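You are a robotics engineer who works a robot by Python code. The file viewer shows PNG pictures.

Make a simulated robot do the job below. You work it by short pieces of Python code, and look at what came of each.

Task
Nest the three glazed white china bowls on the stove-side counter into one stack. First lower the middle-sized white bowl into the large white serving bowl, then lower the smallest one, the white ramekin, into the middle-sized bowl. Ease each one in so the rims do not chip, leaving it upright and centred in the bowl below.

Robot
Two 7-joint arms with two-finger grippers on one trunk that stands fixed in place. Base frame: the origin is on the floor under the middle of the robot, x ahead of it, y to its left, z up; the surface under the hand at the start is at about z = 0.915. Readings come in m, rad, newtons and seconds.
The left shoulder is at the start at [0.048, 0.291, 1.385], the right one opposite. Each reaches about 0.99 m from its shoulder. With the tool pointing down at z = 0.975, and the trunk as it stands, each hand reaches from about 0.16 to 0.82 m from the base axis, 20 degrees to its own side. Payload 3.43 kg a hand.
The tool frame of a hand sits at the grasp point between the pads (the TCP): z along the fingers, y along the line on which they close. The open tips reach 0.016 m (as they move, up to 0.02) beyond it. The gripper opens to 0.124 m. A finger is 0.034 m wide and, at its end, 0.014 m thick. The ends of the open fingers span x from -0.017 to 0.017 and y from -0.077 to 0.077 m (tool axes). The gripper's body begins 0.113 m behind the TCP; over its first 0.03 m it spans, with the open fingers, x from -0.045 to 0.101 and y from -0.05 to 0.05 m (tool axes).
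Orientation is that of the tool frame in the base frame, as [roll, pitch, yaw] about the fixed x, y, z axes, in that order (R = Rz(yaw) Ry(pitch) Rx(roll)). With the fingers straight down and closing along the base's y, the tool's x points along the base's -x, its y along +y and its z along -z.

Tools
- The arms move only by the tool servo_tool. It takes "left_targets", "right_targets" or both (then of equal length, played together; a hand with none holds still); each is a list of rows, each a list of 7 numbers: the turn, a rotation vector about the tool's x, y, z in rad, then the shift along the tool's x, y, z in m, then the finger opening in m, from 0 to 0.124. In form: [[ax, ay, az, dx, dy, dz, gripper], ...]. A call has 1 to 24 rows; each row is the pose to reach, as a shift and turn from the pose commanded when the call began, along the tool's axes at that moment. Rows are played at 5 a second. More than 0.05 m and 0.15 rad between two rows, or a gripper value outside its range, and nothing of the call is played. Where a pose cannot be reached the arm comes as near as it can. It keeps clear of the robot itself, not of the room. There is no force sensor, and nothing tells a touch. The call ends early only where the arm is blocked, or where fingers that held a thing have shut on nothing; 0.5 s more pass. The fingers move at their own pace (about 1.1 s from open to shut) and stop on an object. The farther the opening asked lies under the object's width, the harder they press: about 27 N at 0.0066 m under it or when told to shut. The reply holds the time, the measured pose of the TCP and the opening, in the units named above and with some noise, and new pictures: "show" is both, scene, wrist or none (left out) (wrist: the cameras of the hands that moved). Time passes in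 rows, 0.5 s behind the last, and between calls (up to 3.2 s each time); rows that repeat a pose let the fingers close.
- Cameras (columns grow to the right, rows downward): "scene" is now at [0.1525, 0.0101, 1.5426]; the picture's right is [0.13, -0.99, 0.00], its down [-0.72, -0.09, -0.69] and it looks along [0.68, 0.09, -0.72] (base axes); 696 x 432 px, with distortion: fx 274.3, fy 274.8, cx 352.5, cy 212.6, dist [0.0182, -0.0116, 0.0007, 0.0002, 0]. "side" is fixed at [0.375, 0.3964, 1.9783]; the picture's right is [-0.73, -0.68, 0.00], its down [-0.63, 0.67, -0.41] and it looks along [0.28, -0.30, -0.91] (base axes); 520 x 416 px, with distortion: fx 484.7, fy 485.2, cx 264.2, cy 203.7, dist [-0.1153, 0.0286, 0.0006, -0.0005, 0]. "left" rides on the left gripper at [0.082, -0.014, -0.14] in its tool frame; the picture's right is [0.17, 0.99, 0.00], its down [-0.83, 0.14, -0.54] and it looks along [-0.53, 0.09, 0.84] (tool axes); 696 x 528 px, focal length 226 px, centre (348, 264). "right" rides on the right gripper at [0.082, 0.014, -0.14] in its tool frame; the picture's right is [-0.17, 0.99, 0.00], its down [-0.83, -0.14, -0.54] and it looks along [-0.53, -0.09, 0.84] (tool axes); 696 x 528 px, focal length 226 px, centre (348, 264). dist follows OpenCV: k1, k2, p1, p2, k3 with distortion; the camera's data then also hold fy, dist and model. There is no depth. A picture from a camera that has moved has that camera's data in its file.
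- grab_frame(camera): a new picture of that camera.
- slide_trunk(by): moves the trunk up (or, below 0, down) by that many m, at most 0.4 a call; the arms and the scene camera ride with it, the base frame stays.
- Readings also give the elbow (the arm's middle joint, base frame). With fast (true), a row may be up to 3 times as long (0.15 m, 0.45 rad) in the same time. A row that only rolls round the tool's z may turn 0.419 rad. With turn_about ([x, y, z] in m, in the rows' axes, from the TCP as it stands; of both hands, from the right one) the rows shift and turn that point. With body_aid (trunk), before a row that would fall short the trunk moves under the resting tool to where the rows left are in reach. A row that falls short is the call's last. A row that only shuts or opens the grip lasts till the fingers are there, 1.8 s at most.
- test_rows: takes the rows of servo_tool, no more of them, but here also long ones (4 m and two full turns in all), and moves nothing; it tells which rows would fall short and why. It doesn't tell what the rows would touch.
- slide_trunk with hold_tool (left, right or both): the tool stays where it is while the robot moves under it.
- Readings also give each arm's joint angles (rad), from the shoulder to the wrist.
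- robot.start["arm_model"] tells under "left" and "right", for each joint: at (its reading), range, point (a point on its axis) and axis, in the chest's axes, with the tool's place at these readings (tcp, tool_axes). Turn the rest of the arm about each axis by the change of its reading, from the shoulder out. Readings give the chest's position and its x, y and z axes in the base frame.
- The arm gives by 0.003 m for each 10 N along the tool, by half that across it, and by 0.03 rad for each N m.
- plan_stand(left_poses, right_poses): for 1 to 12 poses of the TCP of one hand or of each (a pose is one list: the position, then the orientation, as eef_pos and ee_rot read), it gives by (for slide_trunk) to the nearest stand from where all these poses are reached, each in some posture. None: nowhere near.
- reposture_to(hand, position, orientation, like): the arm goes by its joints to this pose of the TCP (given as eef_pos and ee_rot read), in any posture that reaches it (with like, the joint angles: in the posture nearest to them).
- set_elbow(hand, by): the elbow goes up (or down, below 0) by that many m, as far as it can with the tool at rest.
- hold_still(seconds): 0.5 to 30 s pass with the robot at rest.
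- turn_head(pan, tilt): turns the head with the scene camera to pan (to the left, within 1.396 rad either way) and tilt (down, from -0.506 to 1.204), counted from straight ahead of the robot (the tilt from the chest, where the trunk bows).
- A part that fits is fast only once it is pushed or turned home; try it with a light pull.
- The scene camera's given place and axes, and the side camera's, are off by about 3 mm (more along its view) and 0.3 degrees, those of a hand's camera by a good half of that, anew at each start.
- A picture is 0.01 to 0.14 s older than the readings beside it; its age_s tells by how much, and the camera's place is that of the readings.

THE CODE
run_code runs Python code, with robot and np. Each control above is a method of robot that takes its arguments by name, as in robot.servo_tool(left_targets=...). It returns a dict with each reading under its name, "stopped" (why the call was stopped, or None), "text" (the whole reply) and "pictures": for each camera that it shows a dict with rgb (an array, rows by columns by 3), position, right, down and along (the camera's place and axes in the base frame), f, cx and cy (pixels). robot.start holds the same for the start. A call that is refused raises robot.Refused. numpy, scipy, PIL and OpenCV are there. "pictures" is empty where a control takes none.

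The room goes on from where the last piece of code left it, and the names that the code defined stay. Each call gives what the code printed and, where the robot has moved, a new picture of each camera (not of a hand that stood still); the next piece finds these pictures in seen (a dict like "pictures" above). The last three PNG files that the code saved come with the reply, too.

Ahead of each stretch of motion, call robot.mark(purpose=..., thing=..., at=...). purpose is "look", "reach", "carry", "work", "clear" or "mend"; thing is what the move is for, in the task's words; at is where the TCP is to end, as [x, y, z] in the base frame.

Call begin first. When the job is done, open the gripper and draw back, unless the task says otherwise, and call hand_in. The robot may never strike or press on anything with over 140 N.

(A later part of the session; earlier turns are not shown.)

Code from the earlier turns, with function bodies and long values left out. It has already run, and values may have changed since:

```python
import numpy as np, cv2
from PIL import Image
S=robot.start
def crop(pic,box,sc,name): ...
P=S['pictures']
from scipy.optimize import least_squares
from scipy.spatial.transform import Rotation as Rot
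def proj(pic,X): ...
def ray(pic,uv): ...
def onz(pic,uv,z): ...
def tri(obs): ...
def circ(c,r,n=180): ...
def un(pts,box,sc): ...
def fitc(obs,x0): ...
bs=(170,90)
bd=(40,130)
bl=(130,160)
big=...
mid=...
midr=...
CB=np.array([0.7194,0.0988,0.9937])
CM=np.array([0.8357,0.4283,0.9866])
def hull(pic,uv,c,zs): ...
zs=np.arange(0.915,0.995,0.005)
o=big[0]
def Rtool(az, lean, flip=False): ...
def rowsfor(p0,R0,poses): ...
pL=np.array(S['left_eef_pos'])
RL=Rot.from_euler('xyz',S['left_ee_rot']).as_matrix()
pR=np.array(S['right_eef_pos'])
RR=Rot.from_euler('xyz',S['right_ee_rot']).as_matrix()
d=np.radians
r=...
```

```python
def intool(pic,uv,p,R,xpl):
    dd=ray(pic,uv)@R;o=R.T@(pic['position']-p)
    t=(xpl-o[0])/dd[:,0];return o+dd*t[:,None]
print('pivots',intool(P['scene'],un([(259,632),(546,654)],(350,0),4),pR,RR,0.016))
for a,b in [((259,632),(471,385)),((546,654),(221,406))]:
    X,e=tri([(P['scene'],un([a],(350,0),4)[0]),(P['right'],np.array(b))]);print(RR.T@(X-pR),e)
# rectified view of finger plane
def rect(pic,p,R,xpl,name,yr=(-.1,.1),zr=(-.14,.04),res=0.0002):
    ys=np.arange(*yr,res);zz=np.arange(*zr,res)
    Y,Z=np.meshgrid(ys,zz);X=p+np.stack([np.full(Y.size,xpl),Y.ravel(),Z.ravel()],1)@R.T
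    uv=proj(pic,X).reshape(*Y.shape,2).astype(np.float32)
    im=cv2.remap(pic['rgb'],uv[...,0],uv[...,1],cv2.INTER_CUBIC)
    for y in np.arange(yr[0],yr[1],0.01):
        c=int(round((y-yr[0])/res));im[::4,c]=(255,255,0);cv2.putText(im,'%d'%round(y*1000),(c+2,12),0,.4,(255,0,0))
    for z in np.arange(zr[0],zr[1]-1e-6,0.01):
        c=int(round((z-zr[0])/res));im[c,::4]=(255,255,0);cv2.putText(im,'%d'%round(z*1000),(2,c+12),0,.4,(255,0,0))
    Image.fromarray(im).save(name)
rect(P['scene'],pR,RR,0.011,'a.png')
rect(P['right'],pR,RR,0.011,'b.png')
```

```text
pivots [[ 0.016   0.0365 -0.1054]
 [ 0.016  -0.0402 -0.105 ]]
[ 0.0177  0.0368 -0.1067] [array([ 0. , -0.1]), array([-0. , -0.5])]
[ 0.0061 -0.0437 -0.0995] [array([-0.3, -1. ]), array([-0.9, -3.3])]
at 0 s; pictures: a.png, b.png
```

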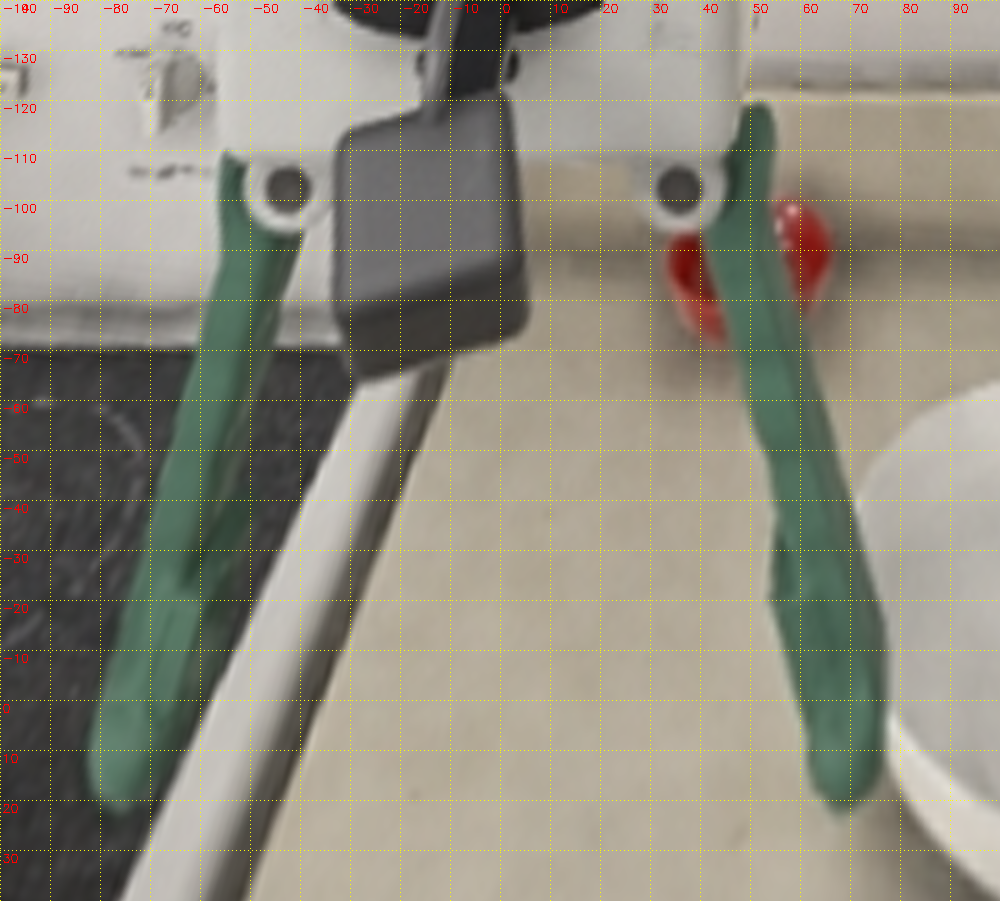

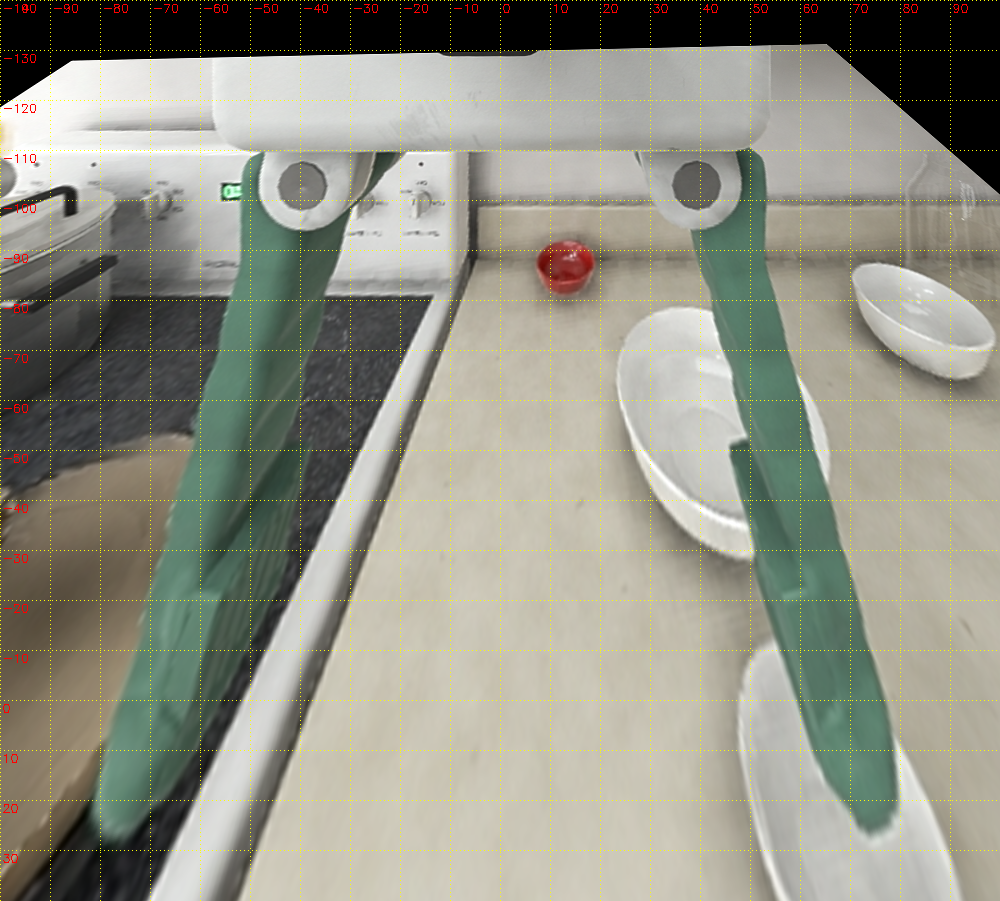

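```python
AM=S['arm_model']
def fk(hand,q,cp=None,ca=None):
    m=AM[hand];cp=np.array(S['chest position'] if cp is None else cp);C=np.array(S['chest axes'] if ca is None else ca).T
    R=np.eye(3);t=np.zeros(3);pts=[];axs=[]
    for i in range(7):
        p=np.array(m['point'][i]);a=np.array(m['axis'][i]);a=a/np.linalg.norm(a)
        pts.append(cp+C@(R@p+t));axs.append(C@R@a)
        Ri=Rot.from_rotvec(a*(q[i]-m['at'][i])).as_matrix()
        t=t+R@(p-Ri@p);R=R@Ri
    return cp+C@(R@np.array(m['tcp'])+t),C@R@np.array(m['tool_axes']).T,np.array(pts),np.array(axs)
for h in('left','right'):print(*fk(h,S[h+'_joint angles']),sep='\n')
R0=np.diag([-1.,1,-1])
def Rs(yaw,tilt): return Rot.from_euler('z',yaw,degrees=True).as_matrix()@Rot.from_euler('y',-tilt,degrees=True).as_matrix()@R0
def eul(R): return list(map(float,Rot.from_matrix(R).as_euler('xyz')))
for yaw in(-20,0,20):
  for tilt in(0,10,20,30,40):
    R=Rs(yaw,tilt);g=CM-[0,0,.005];pl=CB-[0,0,.005]
    ps=[g+[-.03,0,.05],g,g+[-.1,-.05,.1],pl+[0,0,.1],pl]
    r=robot.test_rows(left_targets=rowsfor(pL,RL,[(p,R,.08) for p in ps]))
    r2=robot.plan_stand(left_poses=[list(map(float,p))+eul(R) for p in ps])
    print(yaw,tilt,r['text'][:150],'|',r2['text'])
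```

```text
[0.4296 0.4067 1.2716]
[[-1.     -0.0006  0.0001]
 [-0.0006  1.     -0.0002]
 [-0.0001 -0.0002 -1.    ]]
[[0.0477 0.2163 1.3856]
 [0.0477 0.2913 1.3856]
 [0.0786 0.3737 1.4602]
 [0.1806 0.5534 1.6361]
 [0.3899 0.3807 1.5814]
 [0.4295 0.4068 1.5166]
 [0.4295 0.4068 1.4615]]
[[ 0.     -1.      0.    ]
 [ 0.9236  0.     -0.3833]
 [-0.2686 -0.7136 -0.6471]
 [ 0.2829  0.5838 -0.7611]
 [-0.6739 -0.4437 -0.5908]
 [-0.5498  0.8353 -0.0003]
 [-0.0001  0.0002  1.    ]]
[ 0.4287 -0.0623  1.2592]
[[-1.      0.0019  0.    ]
 [ 0.0019  1.      0.0004]
 [-0.      0.0004 -1.    ]]
[[ 0.0477 -0.2158  1.3856]
 [ 0.0477 -0.2907  1.3856]
 [ 0.1382 -0.3151  1.453 ]
 [ 0.3581 -0.3412  1.6097]
 [ 0.3852 -0.0683  1.5713]
 [ 0.4287 -0.0624  1.5042]
 [ 0.4287 -0.0624  1.4492]]
[[ 0.     -1.      0.    ]
 [ 0.5971  0.     -0.8022]
 [ 0.7841 -0.2114  0.5836]
 [-0.5586  0.1695  0.8119]
 [ 0.8295  0.1121  0.5472]
 [-0.1343  0.9909  0.0004]
 [ 0.      0.0004 -1.    ]]
-20 0 left hand would fall short: row 1, 2, 3, 4, 5 (row 1: joint 2, 5 at its end (1 is at the shoulder); short by 0.175 m and 0.14 rad; another posture of  | by: None
-20 10 left hand would fall short: row 1, 2, 3, 4, 5 (row 1: joint 1, 2, 5 at its end (1 is at the shoulder); short by 0.123 m and 0.105 rad; another posture | by: None
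-20 20 left hand would fall short: row 1, 2, 3, 4, 5 (row 1: joint 1, 2 at its end (1 is at the shoulder); short by 0.057 m and 0.052 rad; another posture of | by: -0.2
-20 30 left hand would fall short: row 2, 3, 4, 5 (row 2: joint 1, 2 at its end (1 is at the shoulder); short by 0.053 m and 0.0 rad; another posture of the  | by: -0.2
-20 40 left hand would fall short: row 2, 4, 5 (row 2: joint 1, 2 at its end (1 is at the shoulder); short by 0.023 m and 0.0 rad; another posture of the arm | by: -0.3
0 0 left hand would fall short: row 1, 2, 3, 4, 5 (row 1: joint 2, 5 at its end (1 is at the shoulder); short by 0.175 m and 0.017 rad; another posture of | by: None
0 10 left hand would fall short: row 1, 2, 3, 4, 5 (row 1: joint 1, 2, 5 at its end (1 is at the shoulder); short by 0.124 m and 0.035 rad; another posture | by: None
0 20 left hand would fall short: row 1, 2, 3, 4, 5 (row 1: joint 1, 2 at its end (1 is at the shoulder); short by 0.06 m and 0.035 rad; another posture of  | by: -0.2
0 30 left hand would fall short: row 2, 3, 4, 5 (row 2: joint 1, 2 at its end (1 is at the shoulder); short by 0.057 m and 0.0 rad; another posture of the  | by: -0.2
0 40 left hand would fall short: row 2, 4, 5 (row 2: joint 1, 2 at its end (1 is at the shoulder); short by 0.024 m and 0.0 rad; another posture of the arm | by: -0.2
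20 0 left hand would fall short: row 1, 2, 3, 4, 5 (row 1: joint 2, 5 at its end (1 is at the shoulder); short by 0.175 m and 0.14 rad; another posture of  | by: None
20 10 left hand would fall short: row 1, 2, 3, 4, 5 (row 1: joint 1, 2, 5 at its end (1 is at the shoulder); short by 0.13 m and 0.105 rad; another posture  | by: None
20 20 left hand would fall short: row 1, 2, 3, 4, 5 (row 1: joint 1, 2 at its end (1 is at the shoulder); short by 0.077 m and 0.07 rad; another posture of  | by: -0.1
20 30 left hand would fall short: row 1, 2, 3, 4, 5 (row 1: joint 1, 2 at its end (1 is at the shoulder); short by 0.034 m and 0.052 rad; another posture of | by: 0.0
20 40 left hand would fall short: row 1, 2, 3, 4, 5 (row 1: joint 1, 2 at its end (1 is at the shoulder); short by 0.005 m and 0.0 rad; another posture of t | by: -0.2
at 0 s; pictures: scene, side
```

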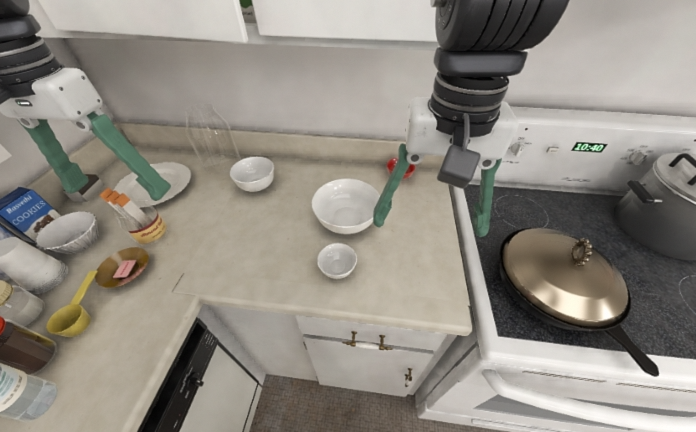

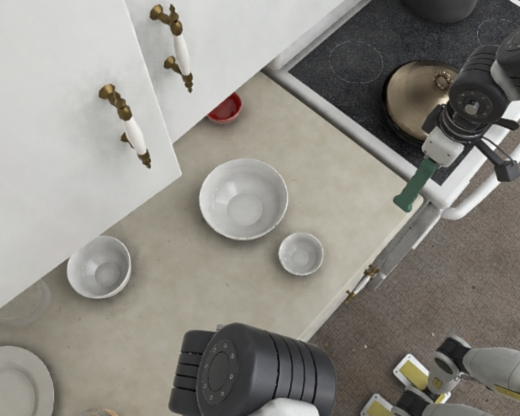

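```python
LO=np.array(AM['left']['range'])[:,0];HI=np.array(AM['left']['range'])[:,1]
def ik(hand,p,R,q0,cp=None,ca=None,w=0.002,mar=0.03):
    q0=np.clip(q0,LO+mar+1e-4,HI-mar-1e-4)
    def f(q):
        a,B,_,_=fk(hand,q,cp,ca)
        return np.r_[a-p,0.3*Rot.from_matrix(R.T@B).as_rotvec(),w*(q-q0)]
    r=least_squares(f,q0,bounds=(LO+mar,HI-mar),max_nfev=60)
    return r.x,np.linalg.norm(r.fun[:6])
qL=np.array(S['left_joint angles']);qR=np.array(S['right_joint angles'])
cp0=np.array(S['chest position'])
for dz in (0,-.1,-.2):
  for yaw in(-20,0,20):
    for tilt in(20,30,40):
        R=Rs(yaw,tilt);g=CM-[0,0,.005]
        q,e=ik('left',g,R,qL,cp0+[0,0,dz]);q2,e2=ik('left',g,R,np.array([1.5,.5,-1.5,1,-1,.5,3.]),cp0+[0,0,dz])
        print(dz,yaw,tilt,q.round(2),round(e,3),'|',q2.round(2),round(e2,3))
```

```text
0 -20 20 [-1.12  2.54  0.81  1.01 -0.52  0.31  1.9 ] 0.072 | [ 1.76  0.24 -2.54  0.21 -0.49  0.83  1.96] 0.012
0 -20 30 [-1.12  2.54  0.71  1.03 -0.31  0.27  1.99] 0.047 | [ 1.83  0.43 -2.28  0.55 -0.47  0.51  1.84] 0.0
0 -20 40 [-1.12  2.54  0.58  1.06 -0.06  0.19  2.09] 0.032 | [ 1.79  0.6  -2.06  0.8  -0.37  0.27  1.73] 0.0
0 0 20 [-1.12  2.54  0.86  1.06 -0.6   0.16  2.21] 0.074 | [ 1.77  0.2  -2.54  0.23 -0.61  0.72  2.25] 0.007
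0 0 30 [-1.12  2.54  0.79  1.1  -0.45  0.06  2.26] 0.049 | [ 1.84  0.44 -2.13  0.68 -0.64  0.19  2.07] 0.0
0 0 40 [-1.12  2.54  0.7   1.16 -0.28 -0.08  2.31] 0.033 | [ 1.81  0.6  -2.02  0.95 -0.49 -0.09  2.03] 0.0
0 20 20 [-1.12  2.54  0.91  1.1  -0.7   0.05  2.52] 0.085 | [ 1.78  0.15 -2.54  0.24 -0.72  0.61  2.54] 0.012
0 20 30 [-1.12  2.54  0.87  1.16 -0.61 -0.1   2.56] 0.066 | [ 1.83  0.34 -2.11  0.6  -0.79  0.05  2.38] 0.0
0 20 40 [-1.12  2.54  0.81  1.24 -0.5  -0.28  2.59] 0.055 | [ 1.82  0.47 -2.04  0.9  -0.67 -0.28  2.41] 0.0
-0.1 -20 20 [-1.12  2.54  1.16  0.88 -0.89  0.27  1.65] 0.052 | [ 1.93  0.25 -2.54  0.27 -0.68  0.9   1.85] 0.005
-0.1 -20 30 [-1.12  2.54  1.07  0.88 -0.7   0.32  1.72] 0.018 | [ 2.02  0.49 -2.22  0.71 -0.65  0.48  1.78] 0.0
-0.1 -20 40 [-1.03  2.54  0.7   1.   -0.26  0.33  2.02] 0.0 | [ 1.96  0.68 -2.    0.95 -0.56  0.23  1.7 ] 0.0
-0.1 0 20 [-1.12  2.54  1.19  0.94 -0.94  0.11  1.99] 0.053 | [ 1.97  0.22 -2.54  0.34 -0.76  0.76  2.18] 0.0
-0.1 0 30 [-1.12  2.54  1.13  0.98 -0.8   0.06  2.05] 0.02 | [ 2.01  0.5  -2.07  0.81 -0.81  0.17  2.04] 0.0
-0.1 0 40 [-1.05  2.54  0.89  1.11 -0.53 -0.01  2.22] 0.0 | [ 1.96  0.66 -1.94  1.08 -0.68 -0.11  2.03] 0.0
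-0.1 20 20 [-1.12  2.54  1.23  1.   -1.   -0.02  2.34] 0.064 | [ 1.95  0.16 -2.54  0.29 -0.88  0.68  2.45] 0.005
-0.1 20 30 [-1.12  2.54  1.18  1.07 -0.9  -0.15  2.39] 0.039 | [ 2.    0.4  -2.06  0.74 -0.95  0.03  2.36] 0.0
-0.1 20 40 [-1.12  2.54  1.11  1.15 -0.79 -0.3   2.46] 0.019 | [ 1.98  0.54 -1.97  1.03 -0.85 -0.29  2.42] 0.0
-0.2 -20 20 [-1.05  2.54  1.37  0.83 -1.13  0.2   1.52] 0.054 | [ 2.1   0.25 -2.54  0.33 -0.84  0.94  1.76] 0.01
-0.2 -20 30 [-1.05  2.54  1.31  0.81 -1.    0.26  1.55] 0.018 | [ 2.19  0.48 -2.27  0.72 -0.77  0.57  1.77] 0.0
-0.2 -20 40 [-0.84  2.54  0.65  1.06 -0.36  0.41  2.05] 0.0 | [ 2.13  0.69 -1.98  0.98 -0.73  0.27  1.7 ] 0.0
-0.2 0 20 [-1.09  2.54  1.49  0.87 -1.2  -0.01  1.84] 0.054 | [ 2.11  0.21 -2.54  0.33 -0.93  0.83  2.06] 0.005
-0.2 0 30 [-1.12  2.54  1.53  0.88 -1.12 -0.08  1.84] 0.017 | [ 2.17  0.48 -2.08  0.8  -0.95  0.25  2.02] 0.0
-0.2 0 40 [-0.87  2.54  0.87  1.14 -0.66  0.08  2.25] 0.0 | [ 2.12  0.67 -1.9   1.09 -0.85 -0.06  2.03] 0.0
-0.2 20 20 [-1.11  2.54  1.56  0.93 -1.26 -0.17  2.19] 0.064 | [ 2.1   0.16 -2.54  0.33 -1.02  0.73  2.37] 0.009
-0.2 20 30 [-1.12  2.54  1.54  0.99 -1.18 -0.28  2.23] 0.034 | [ 2.15  0.38 -2.07  0.72 -1.08  0.11  2.34] 0.0
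-0.2 20 40 [-1.12  2.54  1.47  1.07 -1.08 -0.39  2.29] 0.008 | [ 2.13  0.54 -1.93  1.04 -1.01 -0.23  2.41] 0.0
at 0 s; pictures: none, as the robot has not moved
```

```python
def U(az): return np.array([np.cos(d(az)),np.sin(d(az)),0])
for dz in (0,-.05,-.1,-.15,-.2):
  for az in(150,165,180,195):
    for lean in (10,22):
        R=Rtool(d(az),d(lean),True);g=CM+U(az)*0.069-[0,0,.005]
        q,e=ik('left',g,R,qL-[0,0,0,0,0,0,1.5],cp0+[0,0,dz])
        g=CB+U(az)*0.069-[0,0,.005]
        q2,e2=ik('left',g,R,q,cp0+[0,0,dz])
        print(dz,az,lean,q.round(2),round(e,3),'|',q2.round(2),round(e2,3))
```

```text
0 150 10 [-1.12  2.54  0.83  0.95 -0.73  0.42  0.05] 0.057 | [-1.12  2.54  1.14  1.69 -0.85 -0.04  0.54] 0.101
0 150 22 [-1.12  2.54  0.68  0.95 -0.44  0.48  0.19] 0.022 | [-1.12  2.54  1.08  1.73 -0.69 -0.17  0.54] 0.068
0 165 10 [-1.12  2.54  0.88  1.01 -0.78  0.33  0.32] 0.052 | [-1.12  2.54  1.15  1.73 -0.86 -0.09  0.83] 0.113
0 165 22 [-1.12  2.54  0.77  1.03 -0.56  0.3   0.41] 0.014 | [-1.12  2.54  1.1   1.8  -0.74 -0.26  0.83] 0.088
0 180 10 [-1.12  2.54  0.92  1.07 -0.83  0.24  0.59] 0.054 | [-1.12  2.54  1.17  1.77 -0.87 -0.12  1.11] 0.13
0 180 22 [-1.12  2.54  0.86  1.13 -0.66  0.12  0.67] 0.018 | [-1.12  2.54  1.12  1.84 -0.79 -0.32  1.1 ] 0.116
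0 195 10 [-1.12  2.54  0.96  1.12 -0.87  0.16  0.87] 0.063 | [-1.12  2.54  1.18  1.79 -0.89 -0.14  1.38] 0.151
0 195 22 [-1.12  2.54  0.92  1.2  -0.76 -0.02  0.94] 0.034 | [-1.12  2.54  1.15  1.86 -0.84 -0.34  1.37] 0.146
-0.05 150 10 [-1.12  2.54  1.01  0.88 -0.95  0.39 -0.1 ] 0.048 | [-1.12  2.54  1.27  1.68 -0.99 -0.03  0.55] 0.09
-0.05 150 22 [-1.12  2.54  0.89  0.85 -0.7   0.51  0.01] 0.009 | [-1.12  2.54  1.22  1.73 -0.84 -0.15  0.56] 0.054
-0.05 165 10 [-1.12  2.54  1.06  0.94 -0.98  0.3   0.19] 0.042 | [-1.12  2.54  1.28  1.73 -1.   -0.07  0.84] 0.102
-0.05 165 22 [-1.12  2.54  0.96  0.95 -0.78  0.31  0.27] 0.0 | [-1.12  2.54  1.23  1.8  -0.89 -0.25  0.85] 0.075
-0.05 180 10 [-1.12  2.54  1.09  1.01 -1.02  0.21  0.48] 0.044 | [-1.12  2.54  1.29  1.76 -1.01 -0.11  1.12] 0.12
-0.05 180 22 [-1.12  2.54  1.04  1.06 -0.87  0.12  0.55] 0.004 | [-1.12  2.54  1.25  1.84 -0.93 -0.31  1.13] 0.104
-0.05 195 10 [-1.12  2.54  1.13  1.07 -1.04  0.13  0.78] 0.053 | [-1.12  2.54  1.3   1.78 -1.01 -0.12  1.39] 0.141
-0.05 195 22 [-1.12  2.54  1.09  1.15 -0.94 -0.03  0.85] 0.02 | [-1.12  2.54  1.27  1.86 -0.97 -0.33  1.39] 0.136
-0.1 150 10 [-1.12  2.54  1.22  0.81 -1.16  0.3  -0.24] 0.046 | [-1.12  2.54  1.41  1.67 -1.13 -0.01  0.54] 0.084
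-0.1 150 22 [-1.11  2.54  1.08  0.78 -0.94  0.47 -0.16] 0.005 | [-1.12  2.54  1.37  1.72 -1.   -0.13  0.57] 0.046
-0.1 165 10 [-1.12  2.54  1.26  0.87 -1.18  0.22  0.07] 0.039 | [-1.12  2.54  1.41  1.72 -1.13 -0.06  0.84] 0.097
-0.1 165 22 [-1.    2.54  0.89  1.   -0.81  0.37  0.31] 0.0 | [-1.12  2.54  1.37  1.8  -1.03 -0.23  0.87] 0.068
-0.1 180 10 [-1.12  2.54  1.28  0.95 -1.2   0.14  0.38] 0.04 | [-1.12  2.54  1.42  1.76 -1.13 -0.09  1.13] 0.114
-0.1 180 22 [-1.06  2.54  1.09  1.05 -0.97  0.14  0.53] 0.0 | [-1.12  2.54  1.38  1.84 -1.07 -0.28  1.15] 0.097
-0.1 195 10 [-1.12  2.54  1.3   1.02 -1.21  0.07  0.7 ] 0.048 | [-1.12  2.54  1.42  1.78 -1.13 -0.1   1.4 ] 0.135
-0.1 195 22 [-1.12  2.54  1.27  1.1  -1.11 -0.07  0.77] 0.012 | [-1.12  2.54  1.4   1.86 -1.1  -0.3   1.41] 0.129
-0.15 150 10 [-1.07  2.54  1.29  0.79 -1.26  0.27 -0.28] 0.047 | [-1.12  2.54  1.54  1.66 -1.26  0.    0.54] 0.083
-0.15 150 22 [-1.02  2.54  1.07  0.79 -1.01  0.49 -0.17] 0.007 | [-1.12  2.54  1.51  1.71 -1.15 -0.11  0.57] 0.044
-0.15 165 10 [-1.1   2.54  1.4   0.83 -1.32  0.14 -0.01] 0.04 | [-1.12  2.54  1.54  1.72 -1.26 -0.04  0.84] 0.096
-0.15 165 22 [-0.93  2.54  0.92  1.   -0.9   0.4   0.28] 0.0 | [-1.12  2.54  1.52  1.79 -1.17 -0.2   0.88] 0.066
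-0.15 180 10 [-1.12  2.54  1.47  0.9  -1.35  0.04  0.3 ] 0.04 | [-1.12  2.54  1.54  1.75 -1.26 -0.06  1.13] 0.113
-0.15 180 22 [-0.99  2.54  1.12  1.05 -1.06  0.16  0.51] 0.0 | [-1.12  2.54  1.52  1.84 -1.2  -0.25  1.16] 0.095
-0.15 195 10 [-1.12  2.54  1.48  0.97 -1.36 -0.02  0.63] 0.048 | [-1.12  2.54  1.54  1.78 -1.25 -0.08  1.41] 0.134
-0.15 195 22 [-1.12  2.54  1.46  1.05 -1.27 -0.14  0.7 ] 0.011 | [-1.12  2.54  1.52  1.86 -1.22 -0.28  1.43] 0.127
-0.2 150 10 [-0.99  2.54  1.29  0.79 -1.33  0.28 -0.29] 0.051 | [-1.03  2.54  1.54  1.66 -1.3   0.08  0.56] 0.086
-0.2 150 22 [-0.94  2.54  1.07  0.8  -1.08  0.51 -0.19] 0.011 | [-1.06  2.54  1.56  1.71 -1.22 -0.05  0.59] 0.046
-0.2 165 10 [-1.02  2.54  1.4   0.84 -1.38  0.16 -0.01] 0.044 | [-1.03  2.54  1.55  1.72 -1.3   0.04  0.87] 0.098
-0.2 165 22 [-0.92  2.54  1.08  0.92 -1.09  0.36  0.15] 0.001 | [-1.06  2.54  1.57  1.79 -1.24 -0.14  0.9 ] 0.067
-0.2 180 10 [-1.04  2.54  1.46  0.9  -1.41  0.07  0.31] 0.045 | [-1.03  2.54  1.55  1.76 -1.29  0.01  1.16] 0.116
-0.2 180 22 [-0.98  2.54  1.3   0.98 -1.24  0.1   0.4 ] 0.001 | [-1.06  2.54  1.57  1.84 -1.27 -0.19  1.19] 0.096
-0.2 195 10 [-1.05  2.54  1.5   0.97 -1.43 -0.    0.62] 0.052 | [-1.04  2.54  1.56  1.78 -1.29 -0.01  1.43] 0.136
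-0.2 195 22 [-1.08  2.54  1.54  1.04 -1.37 -0.16  0.67] 0.014 | [-1.06  2.54  1.57  1.87 -1.29 -0.21  1.45] 0.129
at 0 s; pictures: none, as the robot has not moved
```

```python
seed=np.array([1.8,.7,-2.0,1.2,-.6,0.1,.6])
for az in(150,165,180,195):
    for lean in (10,22):
        R=Rtool(d(az),d(lean),True);g=CM+U(az)*0.069-[0,0,.005]
        q,e=ik('left',g,R,seed)
        g=CB+U(az)*0.069-[0,0,.005]
        q2,e2=ik('left',g,R,q)
        print(az,lean,q.round(2),round(e,3),fk('left',q)[2][3:5].round(2).tolist(),'|',q2.round(2),round(e2,3),fk('left',q2)[2][3:5].round(2).tolist())
az=175;R=Rtool(d(az),d(20),True);g=CM+U(az)*0.069
h=g+[-.09,0,.10]
qh,e=ik('left',h,R,seed);print(h,qh,e)
for s in np.linspace(0,1,11):
    a,B,pts,_=fk('left',qL+(qh-qL)*s);print(round(s,1),a.round(3),B[:,2].round(2),pts[3:6].round(2).tolist())
```

```text
150 10 [ 1.81  0.28 -2.54  0.28 -0.75  0.9   0.01] 0.011 [[0.42, 0.38, 1.33], [0.68, 0.43, 1.27]] | [ 2.07  0.18 -2.22  1.29 -0.87  0.22  0.66] 0.0 [[0.43, 0.34, 1.43], [0.59, 0.15, 1.31]]
150 22 [ 1.93  0.52 -2.39  0.72 -0.52  0.61  0.11] 0.0 [[0.39, 0.46, 1.37], [0.65, 0.48, 1.27]] | [ 2.07  0.32 -2.21  1.52 -0.7  -0.05  0.7 ] 0.0 [[0.42, 0.39, 1.43], [0.56, 0.2, 1.29]]
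165 10 [ 1.86  0.28 -2.54  0.41 -0.76  0.8   0.32] 0.0 [[0.42, 0.38, 1.35], [0.69, 0.41, 1.27]] | [ 2.08  0.13 -2.23  1.31 -0.89  0.19  0.98] 0.0 [[0.43, 0.31, 1.44], [0.58, 0.13, 1.31]]
165 22 [ 1.94  0.58 -2.21  0.9  -0.69  0.32  0.29] 0.0 [[0.39, 0.48, 1.38], [0.64, 0.46, 1.28]] | [ 1.99  0.29 -2.05  1.52 -0.9  -0.2   0.96] 0.0 [[0.42, 0.37, 1.41], [0.55, 0.15, 1.29]]
180 10 [ 1.92  0.29 -2.51  0.56 -0.78  0.67  0.63] 0.0 [[0.42, 0.38, 1.37], [0.68, 0.39, 1.28]] | [ 2.07  0.06 -2.22  1.27 -0.94  0.18  1.27] 0.0 [[0.43, 0.29, 1.43], [0.58, 0.09, 1.31]]
180 22 [ 1.92  0.57 -2.11  0.97 -0.8   0.12  0.54] 0.0 [[0.39, 0.47, 1.38], [0.64, 0.42, 1.28]] | [ 1.95  0.19 -1.98  1.45 -1.07 -0.26  1.26] 0.0 [[0.43, 0.34, 1.39], [0.55, 0.11, 1.3]]
195 10 [ 1.9   0.24 -2.48  0.52 -0.86  0.63  0.86] 0.0 [[0.43, 0.36, 1.36], [0.69, 0.36, 1.28]] | [ 2.04 -0.01 -2.19  1.17 -1.03  0.19  1.5 ] 0.0 [[0.43, 0.26, 1.42], [0.58, 0.06, 1.3]]
195 22 [ 1.9   0.5  -2.05  0.95 -0.91  0.    0.81] 0.0 [[0.4, 0.45, 1.37], [0.65, 0.38, 1.28]] | [ 1.91  0.07 -1.93  1.31 -1.21 -0.27  1.51] 0.0 [[0.43, 0.29, 1.38], [0.56, 0.06, 1.3]]
[0.677  0.4343 1.0866] [ 2.1815  0.834  -2.0586  1.4669 -1.0204  0.0373  0.5646] 1.1100155028479168e-05
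0.0 [0.43  0.407 1.272] [ 0. -0. -1.] [[0.18, 0.55, 1.64], [0.39, 0.38, 1.58], [0.43, 0.41, 1.52]]
0.1 [0.433 0.488 1.277] [ 0.12 -0.07 -0.99] [[0.12, 0.6, 1.61], [0.37, 0.48, 1.59], [0.4, 0.51, 1.52]]
0.2 [0.428 0.55  1.257] [ 0.22 -0.15 -0.96] [[0.07, 0.63, 1.56], [0.34, 0.56, 1.56], [0.37, 0.59, 1.49]]
0.3 [0.427 0.584 1.214] [ 0.29 -0.23 -0.93] [[0.05, 0.66, 1.51], [0.32, 0.62, 1.51], [0.36, 0.64, 1.44]]
0.4 [0.44  0.585 1.16 ] [ 0.33 -0.31 -0.89] [[0.05, 0.67, 1.44], [0.32, 0.66, 1.45], [0.36, 0.66, 1.38]]
0.5 [0.467 0.559 1.107] [ 0.34 -0.38 -0.86] [[0.07, 0.68, 1.39], [0.35, 0.66, 1.39], [0.38, 0.65, 1.32]]
0.6 [0.504 0.514 1.065] [ 0.31 -0.43 -0.85] [[0.12, 0.67, 1.36], [0.4, 0.63, 1.35], [0.43, 0.62, 1.27]]
0.7 [0.544 0.466 1.04 ] [ 0.28 -0.43 -0.86] [[0.18, 0.65, 1.34], [0.45, 0.59, 1.32], [0.48, 0.57, 1.25]]
0.8 [0.585 0.429 1.032] [ 0.26 -0.36 -0.9 ] [[0.24, 0.63, 1.36], [0.5, 0.54, 1.33], [0.52, 0.52, 1.25]]
0.9 [0.629 0.416 1.045] [ 0.27 -0.23 -0.93] [[0.29, 0.59, 1.39], [0.54, 0.48, 1.35], [0.56, 0.47, 1.27]]
1.0 [0.677 0.434 1.087] [ 0.34 -0.03 -0.94] [[0.32, 0.56, 1.45], [0.56, 0.44, 1.39], [0.59, 0.44, 1.32]]
at 0 s; pictures: none, as the robot has not moved
```

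```python
print('bottle cap',tri([(P['scene'],(115,197)),(P['left'],(476,292))]))
print('red lid',onz(P['left'],[(610,70)],1.1),'cups',onz(P['left'],[(598,220)],1.05))
az=172;R=Rtool(d(az),d(20),True)
h=np.array([0.60,0.425,1.15])
qh,e=ik('left',h,R,np.array([1.9,.8,-1.7,1.6,-1.0,0.1,.6]));print(h,qh,e)
for s in np.linspace(0,1,11):
    a,B,pts,_=fk('left',qL+(qh-qL)*s);print(round(s,1),a.round(3),B[:,2].round(2),pts[3:6].round(2).tolist())
crop(P['left'],(400,0,696,360),3,'a.png')
```

```text
bottle cap (array([0.6206, 0.7286, 1.0218]), [array([-0.2,  0.2]), array([-0.2,  0.3])])
red lid [[0.2577 0.6596 1.1   ]] cups [[0.4184 0.835  1.05  ]]
[0.6   0.425 1.15 ] [ 2.1511  1.0269 -1.7192  1.7687 -1.3286 -0.0522  0.6022] 8.280485809536971e-06
0.0 [0.43  0.407 1.272] [ 0. -0. -1.] [[0.18, 0.55, 1.64], [0.39, 0.38, 1.58], [0.43, 0.41, 1.52]]
0.1 [0.427 0.483 1.283] [ 0.12 -0.03 -0.99] [[0.12, 0.59, 1.62], [0.36, 0.46, 1.59], [0.4, 0.49, 1.53]]
0.2 [0.416 0.541 1.272] [ 0.2  -0.07 -0.98] [[0.07, 0.62, 1.58], [0.33, 0.53, 1.58], [0.37, 0.56, 1.51]]
0.3 [0.41  0.575 1.243] [ 0.27 -0.13 -0.95] [[0.04, 0.65, 1.53], [0.31, 0.59, 1.55], [0.34, 0.61, 1.48]]
0.4 [0.414 0.582 1.204] [ 0.31 -0.2  -0.93] [[0.03, 0.67, 1.47], [0.31, 0.62, 1.5], [0.34, 0.63, 1.43]]
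0.5 [0.433 0.567 1.164] [ 0.32 -0.26 -0.91] [[0.05, 0.68, 1.42], [0.32, 0.63, 1.46], [0.35, 0.63, 1.39]]
0.6 [0.462 0.535 1.133] [ 0.32 -0.31 -0.9 ] [[0.08, 0.68, 1.39], [0.35, 0.62, 1.43], [0.38, 0.61, 1.35]]
0.7 [0.496 0.495 1.115] [ 0.3  -0.32 -0.9 ] [[0.13, 0.67, 1.37], [0.39, 0.59, 1.41], [0.42, 0.57, 1.33]]
0.8 [0.531 0.457 1.111] [ 0.29 -0.28 -0.91] [[0.18, 0.65, 1.37], [0.43, 0.54, 1.41], [0.46, 0.53, 1.33]]
0.9 [0.566 0.431 1.122] [ 0.3  -0.19 -0.94] [[0.23, 0.63, 1.39], [0.47, 0.49, 1.43], [0.49, 0.48, 1.35]]
1.0 [0.6   0.425 1.15 ] [ 0.34 -0.05 -0.94] [[0.27, 0.6, 1.44], [0.49, 0.44, 1.46], [0.52, 0.44, 1.38]]
at 0 s; pictures: a.png
```

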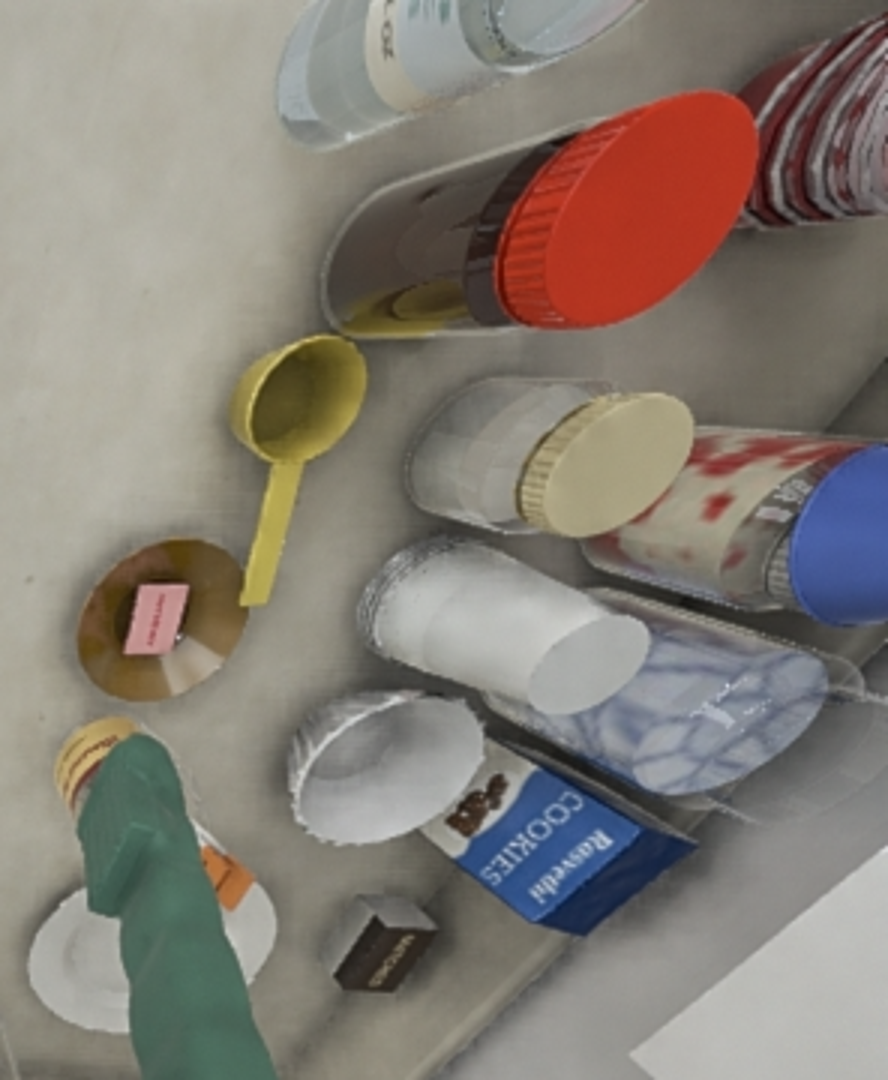

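```python
robot.mark(purpose="look",thing="free space for the left elbow",at=[float(v) for v in pL])
r=robot.turn_head(pan=0.95,tilt=0.5)
print(r['text'])
PL=r['pictures']['scene']
```

```text
clock: 1.6
left_eef_pos: [0.4296, 0.4076, 1.2706]
left_ee_rot: [-3.14, -0.001, -3.141]
left_gripper_width: 0.1241
left_joint angles: [-0.072, 2.347, 0.586, 2.066, -1.232, 0.632, 2.56]
left_elbow: [0.1816, 0.5523, 1.6337]
right_eef_pos: [0.4292, -0.0626, 1.2584]
right_ee_rot: [-3.142, 0.0, 3.141]
right_gripper_width: 0.124
right_joint angles: [2.532, 0.213, -1.745, 1.901, -1.325, 0.579, -3.005]
right_elbow: [0.3604, -0.3383, 1.6079]
trunk travel left (down, up): [-0.532, 0.059]
chest position: [0.0288, 0.0003, 1.3919]
chest axes: [[0.9488, 0.0, -0.3159], [0.0, 1.0, 0.0], [0.3159, 0.0, 0.9488]]
head pan, tilt: [0.951, 0.499]
at 2 s; pictures: scene, side
```

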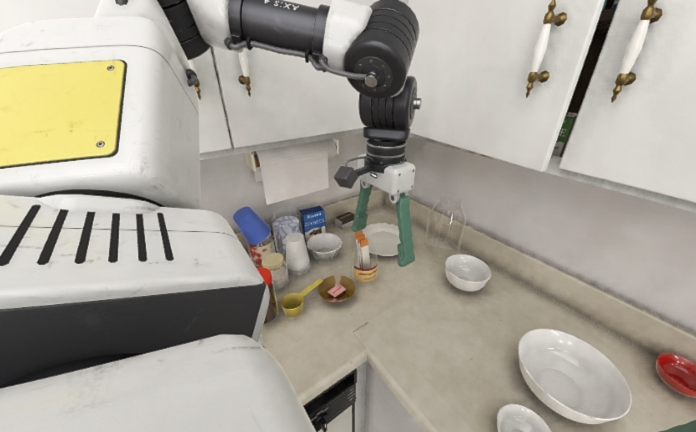

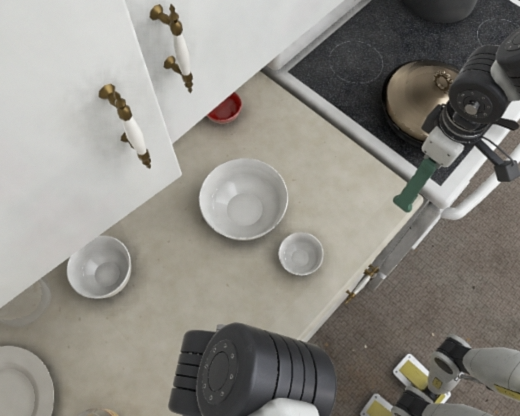

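```python
print({a:b for a,b in PL.items() if a!='rgb'})
crop(PL,(150,0,480,220),4,'a.png')
print(onz(PL,[(200,153),(232,148),(360,128),(415,134),(546,171),(560,167)],1.404))
print(tri([(P['scene'],(246,41)),(P['side'],(181,175)),(PL,(546,171))]))
def ony(pic,uv,y):
    dd=ray(pic,uv);t=(y-pic['position'][1])/dd[:,1];return pic['position']+dd*t[:,None]
print(ony(PL,[(249,95),(243,50),(198,98)],0.72))
```

```text
{'position': array([0.1258, 0.0741, 1.5694]), 'right': array([ 0.814 , -0.5808,  0.    ]), 'down': array([-0.278 , -0.3896, -0.878 ]), 'along': array([ 0.51  ,  0.7147, -0.4787]), 'f': 274.3, 'cx': 352.5, 'cy': 212.6, 'fy': 274.8, 'dist': array([ 0.0182, -0.0116,  0.0007,  0.0002,  0.    ]), 'model': 'radial', 'age_s': 0.018}
[[0.1942 0.7156 1.404 ]
 [0.2584 0.717  1.404 ]
 [0.6154 0.723  1.404 ]
 [0.6877 0.5775 1.404 ]
 [0.6619 0.2491 1.404 ]
 [0.7046 0.244  1.404 ]]
(array([0.6602, 0.2537, 1.4038]), [array([1.9, 0.1]), array([ 0.8, -1.4]), array([-3.4, -0.4])])
[[0.3153 0.72   1.5082]
 [0.3184 0.72   1.5905]
 [0.2168 0.72   1.508 ]]
at 2 s; pictures: a.png
```

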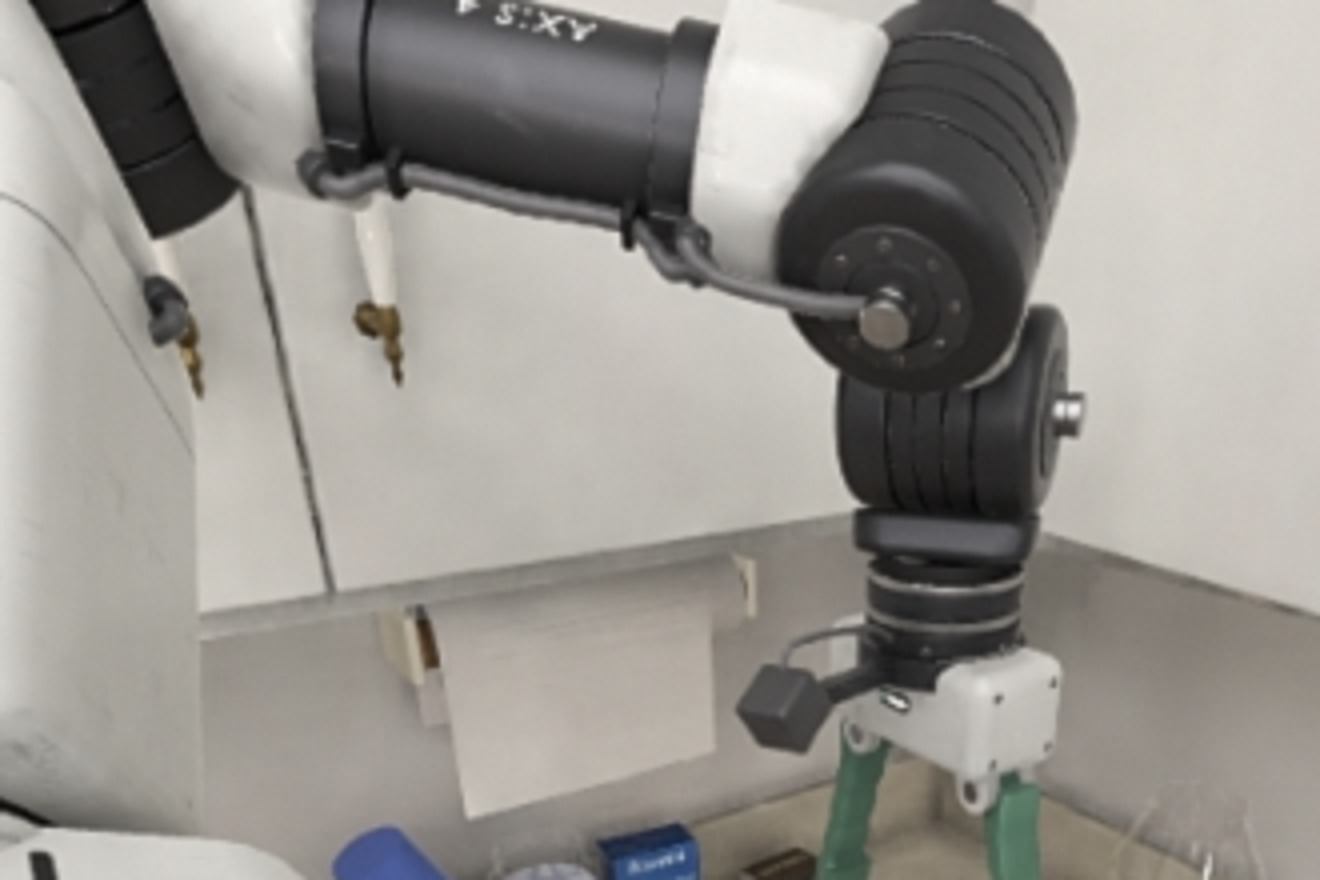

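```python
for dz in (-.05,-.1,-.15,-.2):
  for az in(135,120,105,90,75):
    for lean in (15,22):
        R=Rtool(d(az),d(lean),True)
        g=CB+U(az)*0.069-[0,0,.005]
        q2,e2=ik('left',g,R,np.array([-1,2.5,1.2,1.5,-.9,0,0]),cp0+[0,0,dz],mar=0.02)
        q3,e3=ik('left',g+[0,0,.09],R,q2,cp0+[0,0,dz],mar=0.02)
        print(dz,az,lean,q2.round(2),round(e2,3),'|',q3.round(2),round(e3,3))
for az in (135,120,105,90):
    R=Rtool(d(az),d(22),True);g=CB+U(az)*0.069
    print(az,robot.test_rows(left_targets=rowsfor(pL,RL,[(g+[0,0,.2],R,.04),(g+[0,0,.15],R,.04),(g+[0,0,.1],R,.04),(g,R,.04)]))['text'])
```

```text
-0.05 135 15 [-1.13  2.55  1.26  1.61 -0.93  0.01  0.24] 0.063 | [-1.13  2.55  1.51  1.59 -1.19  0.03  0.23] 0.056
-0.05 135 22 [-1.13  2.55  1.22  1.62 -0.82 -0.02  0.25] 0.04 | [-1.13  2.55  1.49  1.6  -1.11  0.    0.23] 0.03
-0.05 120 15 [-1.13  2.55  1.25  1.53 -0.91  0.11 -0.06] 0.065 | [-1.13  2.55  1.5   1.5  -1.18  0.11 -0.1 ] 0.058
-0.05 120 22 [-1.13  2.55  1.2   1.52 -0.8   0.13 -0.06] 0.042 | [-1.13  2.55  1.48  1.48 -1.09  0.14 -0.1 ] 0.033
-0.05 105 15 [-1.13  2.55  1.24  1.46 -0.91  0.2  -0.36] 0.076 | [-1.13  2.55  1.49  1.43 -1.17  0.19 -0.41] 0.069
-0.05 105 22 [-1.13  2.55  1.19  1.43 -0.8   0.27 -0.36] 0.056 | [-1.13  2.55  1.46  1.39 -1.09  0.26 -0.42] 0.048
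-0.05 90 15 [-1.13  2.55  1.23  1.41 -0.91  0.26 -0.65] 0.094 | [-1.13  2.55  1.48  1.37 -1.16  0.25 -0.71] 0.088
-0.05 90 22 [-1.13  2.55  1.19  1.37 -0.81  0.37 -0.64] 0.08 | [-1.13  2.55  1.45  1.32 -1.09  0.35 -0.71] 0.072
-0.05 75 15 [-1.13  2.55  1.23  1.38 -0.91  0.31 -0.92] 0.117 | [-1.13  2.55  1.47  1.34 -1.16  0.29 -0.98] 0.112
-0.05 75 22 [-1.13  2.55  1.19  1.33 -0.83  0.42 -0.91] 0.11 | [-1.13  2.55  1.44  1.29 -1.1   0.4  -0.98] 0.103
-0.1 135 15 [-1.13  2.55  1.4   1.6  -1.08  0.02  0.23] 0.057 | [-1.06  2.55  1.54  1.59 -1.25  0.09  0.25] 0.058
-0.1 135 22 [-1.13  2.55  1.37  1.61 -0.99 -0.    0.24] 0.032 | [-1.07  2.55  1.54  1.59 -1.19  0.05  0.25] 0.032
-0.1 120 15 [-1.13  2.55  1.39  1.52 -1.06  0.11 -0.08] 0.059 | [-1.06  2.55  1.53  1.5  -1.24  0.17 -0.08] 0.06
-0.1 120 22 [-1.13  2.55  1.36  1.5  -0.97  0.14 -0.09] 0.034 | [-1.07  2.55  1.52  1.48 -1.17  0.18 -0.09] 0.035
-0.1 105 15 [-1.13  2.55  1.38  1.44 -1.06  0.2  -0.39] 0.07 | [-1.06  2.55  1.51  1.43 -1.22  0.24 -0.39] 0.071
-0.1 105 22 [-1.13  2.55  1.34  1.41 -0.96  0.27 -0.4 ] 0.049 | [-1.07  2.55  1.49  1.39 -1.15  0.3  -0.41] 0.05
-0.1 90 15 [-1.13  2.55  1.37  1.39 -1.05  0.26 -0.68] 0.089 | [-1.06  2.55  1.49  1.37 -1.21  0.3  -0.69] 0.09
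-0.1 90 22 [-1.13  2.55  1.33  1.34 -0.96  0.36 -0.68] 0.074 | [-1.06  2.55  1.46  1.32 -1.14  0.39 -0.7 ] 0.074
-0.1 75 15 [-1.13  2.55  1.36  1.35 -1.05  0.3  -0.96] 0.112 | [-1.06  2.55  1.48  1.34 -1.21  0.33 -0.96] 0.114
-0.1 75 22 [-1.13  2.55  1.33  1.31 -0.98  0.42 -0.95] 0.104 | [-1.06  2.55  1.44  1.29 -1.14  0.45 -0.96] 0.105
-0.15 135 15 [-1.13  2.55  1.54  1.59 -1.22  0.03  0.22] 0.056 | [-0.97  2.55  1.53  1.59 -1.28  0.16  0.27] 0.062
-0.15 135 22 [-1.13  2.55  1.52  1.59 -1.14  0.01  0.23] 0.03 | [-0.98  2.55  1.54  1.59 -1.22  0.13  0.27] 0.036
-0.15 120 15 [-1.13  2.55  1.53  1.5  -1.21  0.11 -0.1 ] 0.058 | [-0.97  2.55  1.52  1.5  -1.27  0.23 -0.06] 0.064
-0.15 120 22 [-1.13  2.55  1.51  1.48 -1.12  0.14 -0.11] 0.033 | [-0.98  2.55  1.51  1.48 -1.2   0.25 -0.06] 0.039
-0.15 105 15 [-1.13  2.55  1.52  1.42 -1.19  0.19 -0.41] 0.069 | [-0.97  2.55  1.5   1.43 -1.26  0.3  -0.37] 0.076
-0.15 105 22 [-1.13  2.55  1.49  1.38 -1.12  0.26 -0.43] 0.048 | [-0.98  2.55  1.48  1.39 -1.19  0.36 -0.38] 0.054
-0.15 90 15 [-1.13  2.55  1.5   1.37 -1.19  0.25 -0.71] 0.088 | [-0.97  2.55  1.48  1.37 -1.25  0.35 -0.67] 0.094
-0.15 90 22 [-1.13  2.55  1.47  1.32 -1.11  0.35 -0.72] 0.072 | [-0.98  2.55  1.45  1.33 -1.17  0.45 -0.67] 0.078
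-0.15 75 15 [-1.13  2.55  1.49  1.34 -1.18  0.29 -0.98] 0.112 | [-0.98  2.55  1.47  1.34 -1.24  0.39 -0.94] 0.118
-0.15 75 22 [-1.12  2.55  1.45  1.29 -1.11  0.41 -0.99] 0.103 | [-0.98  2.55  1.43  1.29 -1.17  0.5  -0.94] 0.108
-0.2 135 15 [-1.04  2.55  1.54  1.59 -1.26  0.1   0.25] 0.059 | [-0.87  2.55  1.52  1.57 -1.3   0.23  0.28] 0.068
-0.2 135 22 [-1.05  2.55  1.54  1.59 -1.2   0.07  0.26] 0.033 | [-0.88  2.55  1.53  1.58 -1.25  0.2   0.29] 0.042
-0.2 120 15 [-1.04  2.55  1.52  1.5  -1.24  0.18 -0.07] 0.061 | [-0.88  2.55  1.51  1.49 -1.29  0.3  -0.05] 0.071
-0.2 120 22 [-1.05  2.55  1.52  1.48 -1.17  0.2  -0.08] 0.035 | [-0.89  2.55  1.5   1.47 -1.23  0.32 -0.05] 0.045
-0.2 105 15 [-1.04  2.55  1.51  1.43 -1.23  0.25 -0.39] 0.072 | [-0.89  2.55  1.49  1.42 -1.28  0.36 -0.36] 0.082
-0.2 105 22 [-1.05  2.55  1.49  1.39 -1.16  0.31 -0.4 ] 0.05 | [-0.89  2.55  1.47  1.38 -1.21  0.42 -0.36] 0.06
-0.2 90 15 [-1.04  2.55  1.49  1.37 -1.22  0.31 -0.68] 0.091 | [-0.89  2.55  1.47  1.37 -1.27  0.41 -0.65] 0.101
-0.2 90 22 [-1.04  2.55  1.46  1.33 -1.15  0.4  -0.69] 0.075 | [-0.89  2.55  1.44  1.32 -1.2   0.5  -0.65] 0.085
-0.2 75 15 [-1.04  2.55  1.48  1.34 -1.21  0.34 -0.96] 0.114 | [-0.9   2.55  1.46  1.34 -1.26  0.44 -0.93] 0.125
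-0.2 75 22 [-1.04  2.55  1.44  1.29 -1.15  0.46 -0.96] 0.105 | [-0.9   2.55  1.41  1.29 -1.19  0.56 -0.91] 0.115
135 left hand would fall short: row 1, 2, 3, 4 (row 1: joint 2 at its end (1 is at the shoulder); short by 0.067 m and 0.419 rad; another posture of the arm reaches the last pose; with body_aid the robot looks for a place from which the rows are in reach)
120 left hand would fall short: row 1, 2, 3, 4 (row 1: joint 2 at its end (1 is at the shoulder); short by 0.055 m and 0.401 rad; another posture of the arm reaches the last pose; with body_aid the robot looks for a place from which the rows are in reach)
105 left hand would fall short: row 1, 2, 3, 4 (row 1: joint 2 at its end (1 is at the shoulder); short by 0.067 m and 0.524 rad; another posture of the arm reaches the last pose; with body_aid the robot looks for a place from which the rows are in reach)
90 left hand would fall short: row 1, 2, 3, 4 (row 1: joint 5, 7 at its end (1 is at the shoulder); short by 0.316 m and 2.601 rad; another posture of the arm reaches the last pose; with body_aid the robot looks for a place from which the rows are in reach)
at 2 s; pictures: scene, side
```

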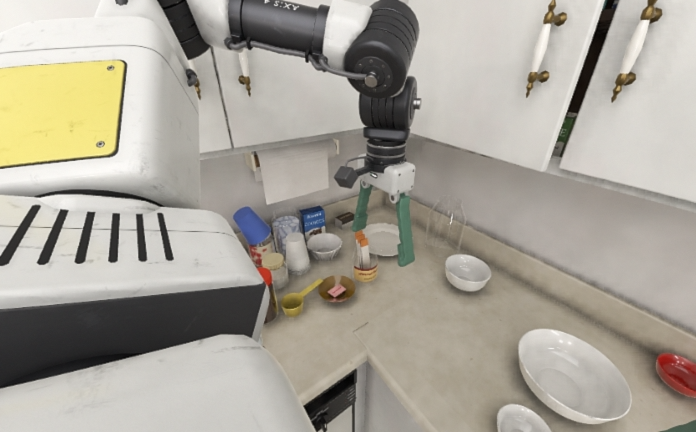

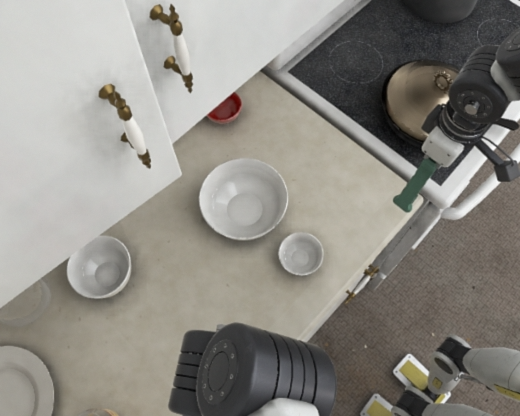

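```python
def by(x,z,tilt):
    r=robot.plan_stand(left_poses=[[float(x),0.29,float(z)]+eul(Rs(0,tilt))]);return r['by']
for z,tilt in((0.9,70),(1.1,70)):
    out=[]
    for x in np.arange(0.84,1.16,0.01):
        out.append((round(float(x),2),by(x,z,tilt)))
        if out[-1][1] in (None,'None') and len(out)>1 and out[-2][1] in (None,'None'):break
    print(z,out)
```

```text
0.9 [(0.84, -0.2), (0.85, -0.2), (0.86, -0.2), (0.87, -0.2), (0.88, -0.2), (0.89, -0.2), (0.9, -0.3), (0.91, -0.3), (0.92, -0.3), (0.93, -0.3), (0.94, -0.3), (0.95, -0.4), (0.96, -0.4), (0.97, -0.4), (0.98, -0.5), (0.99, -0.5), (1.0, -0.5), (1.01, -0.5), (1.02, -0.5), (1.03, -0.5), (1.04, -0.5), (1.05, -0.5), (1.06, -0.5), (1.07, -0.5), (1.08, -0.5), (1.09, -0.5), (1.1, -0.5), (1.11, None), (1.12, None)]
1.1 [(0.84, 0.0), (0.85, -0.1), (0.86, -0.1), (0.87, -0.1), (0.88, -0.1), (0.89, -0.1), (0.9, -0.1), (0.91, -0.2), (0.92, -0.2), (0.93, -0.3), (0.94, -0.3), (0.95, -0.3), (0.96, -0.3), (0.97, -0.3), (0.98, -0.3), (0.99, -0.3), (1.0, -0.3), (1.01, -0.3), (1.02, -0.3), (1.03, -0.3), (1.04, -0.3), (1.05, -0.4), (1.06, None), (1.07, None)]
at 2 s; pictures: scene, side
```

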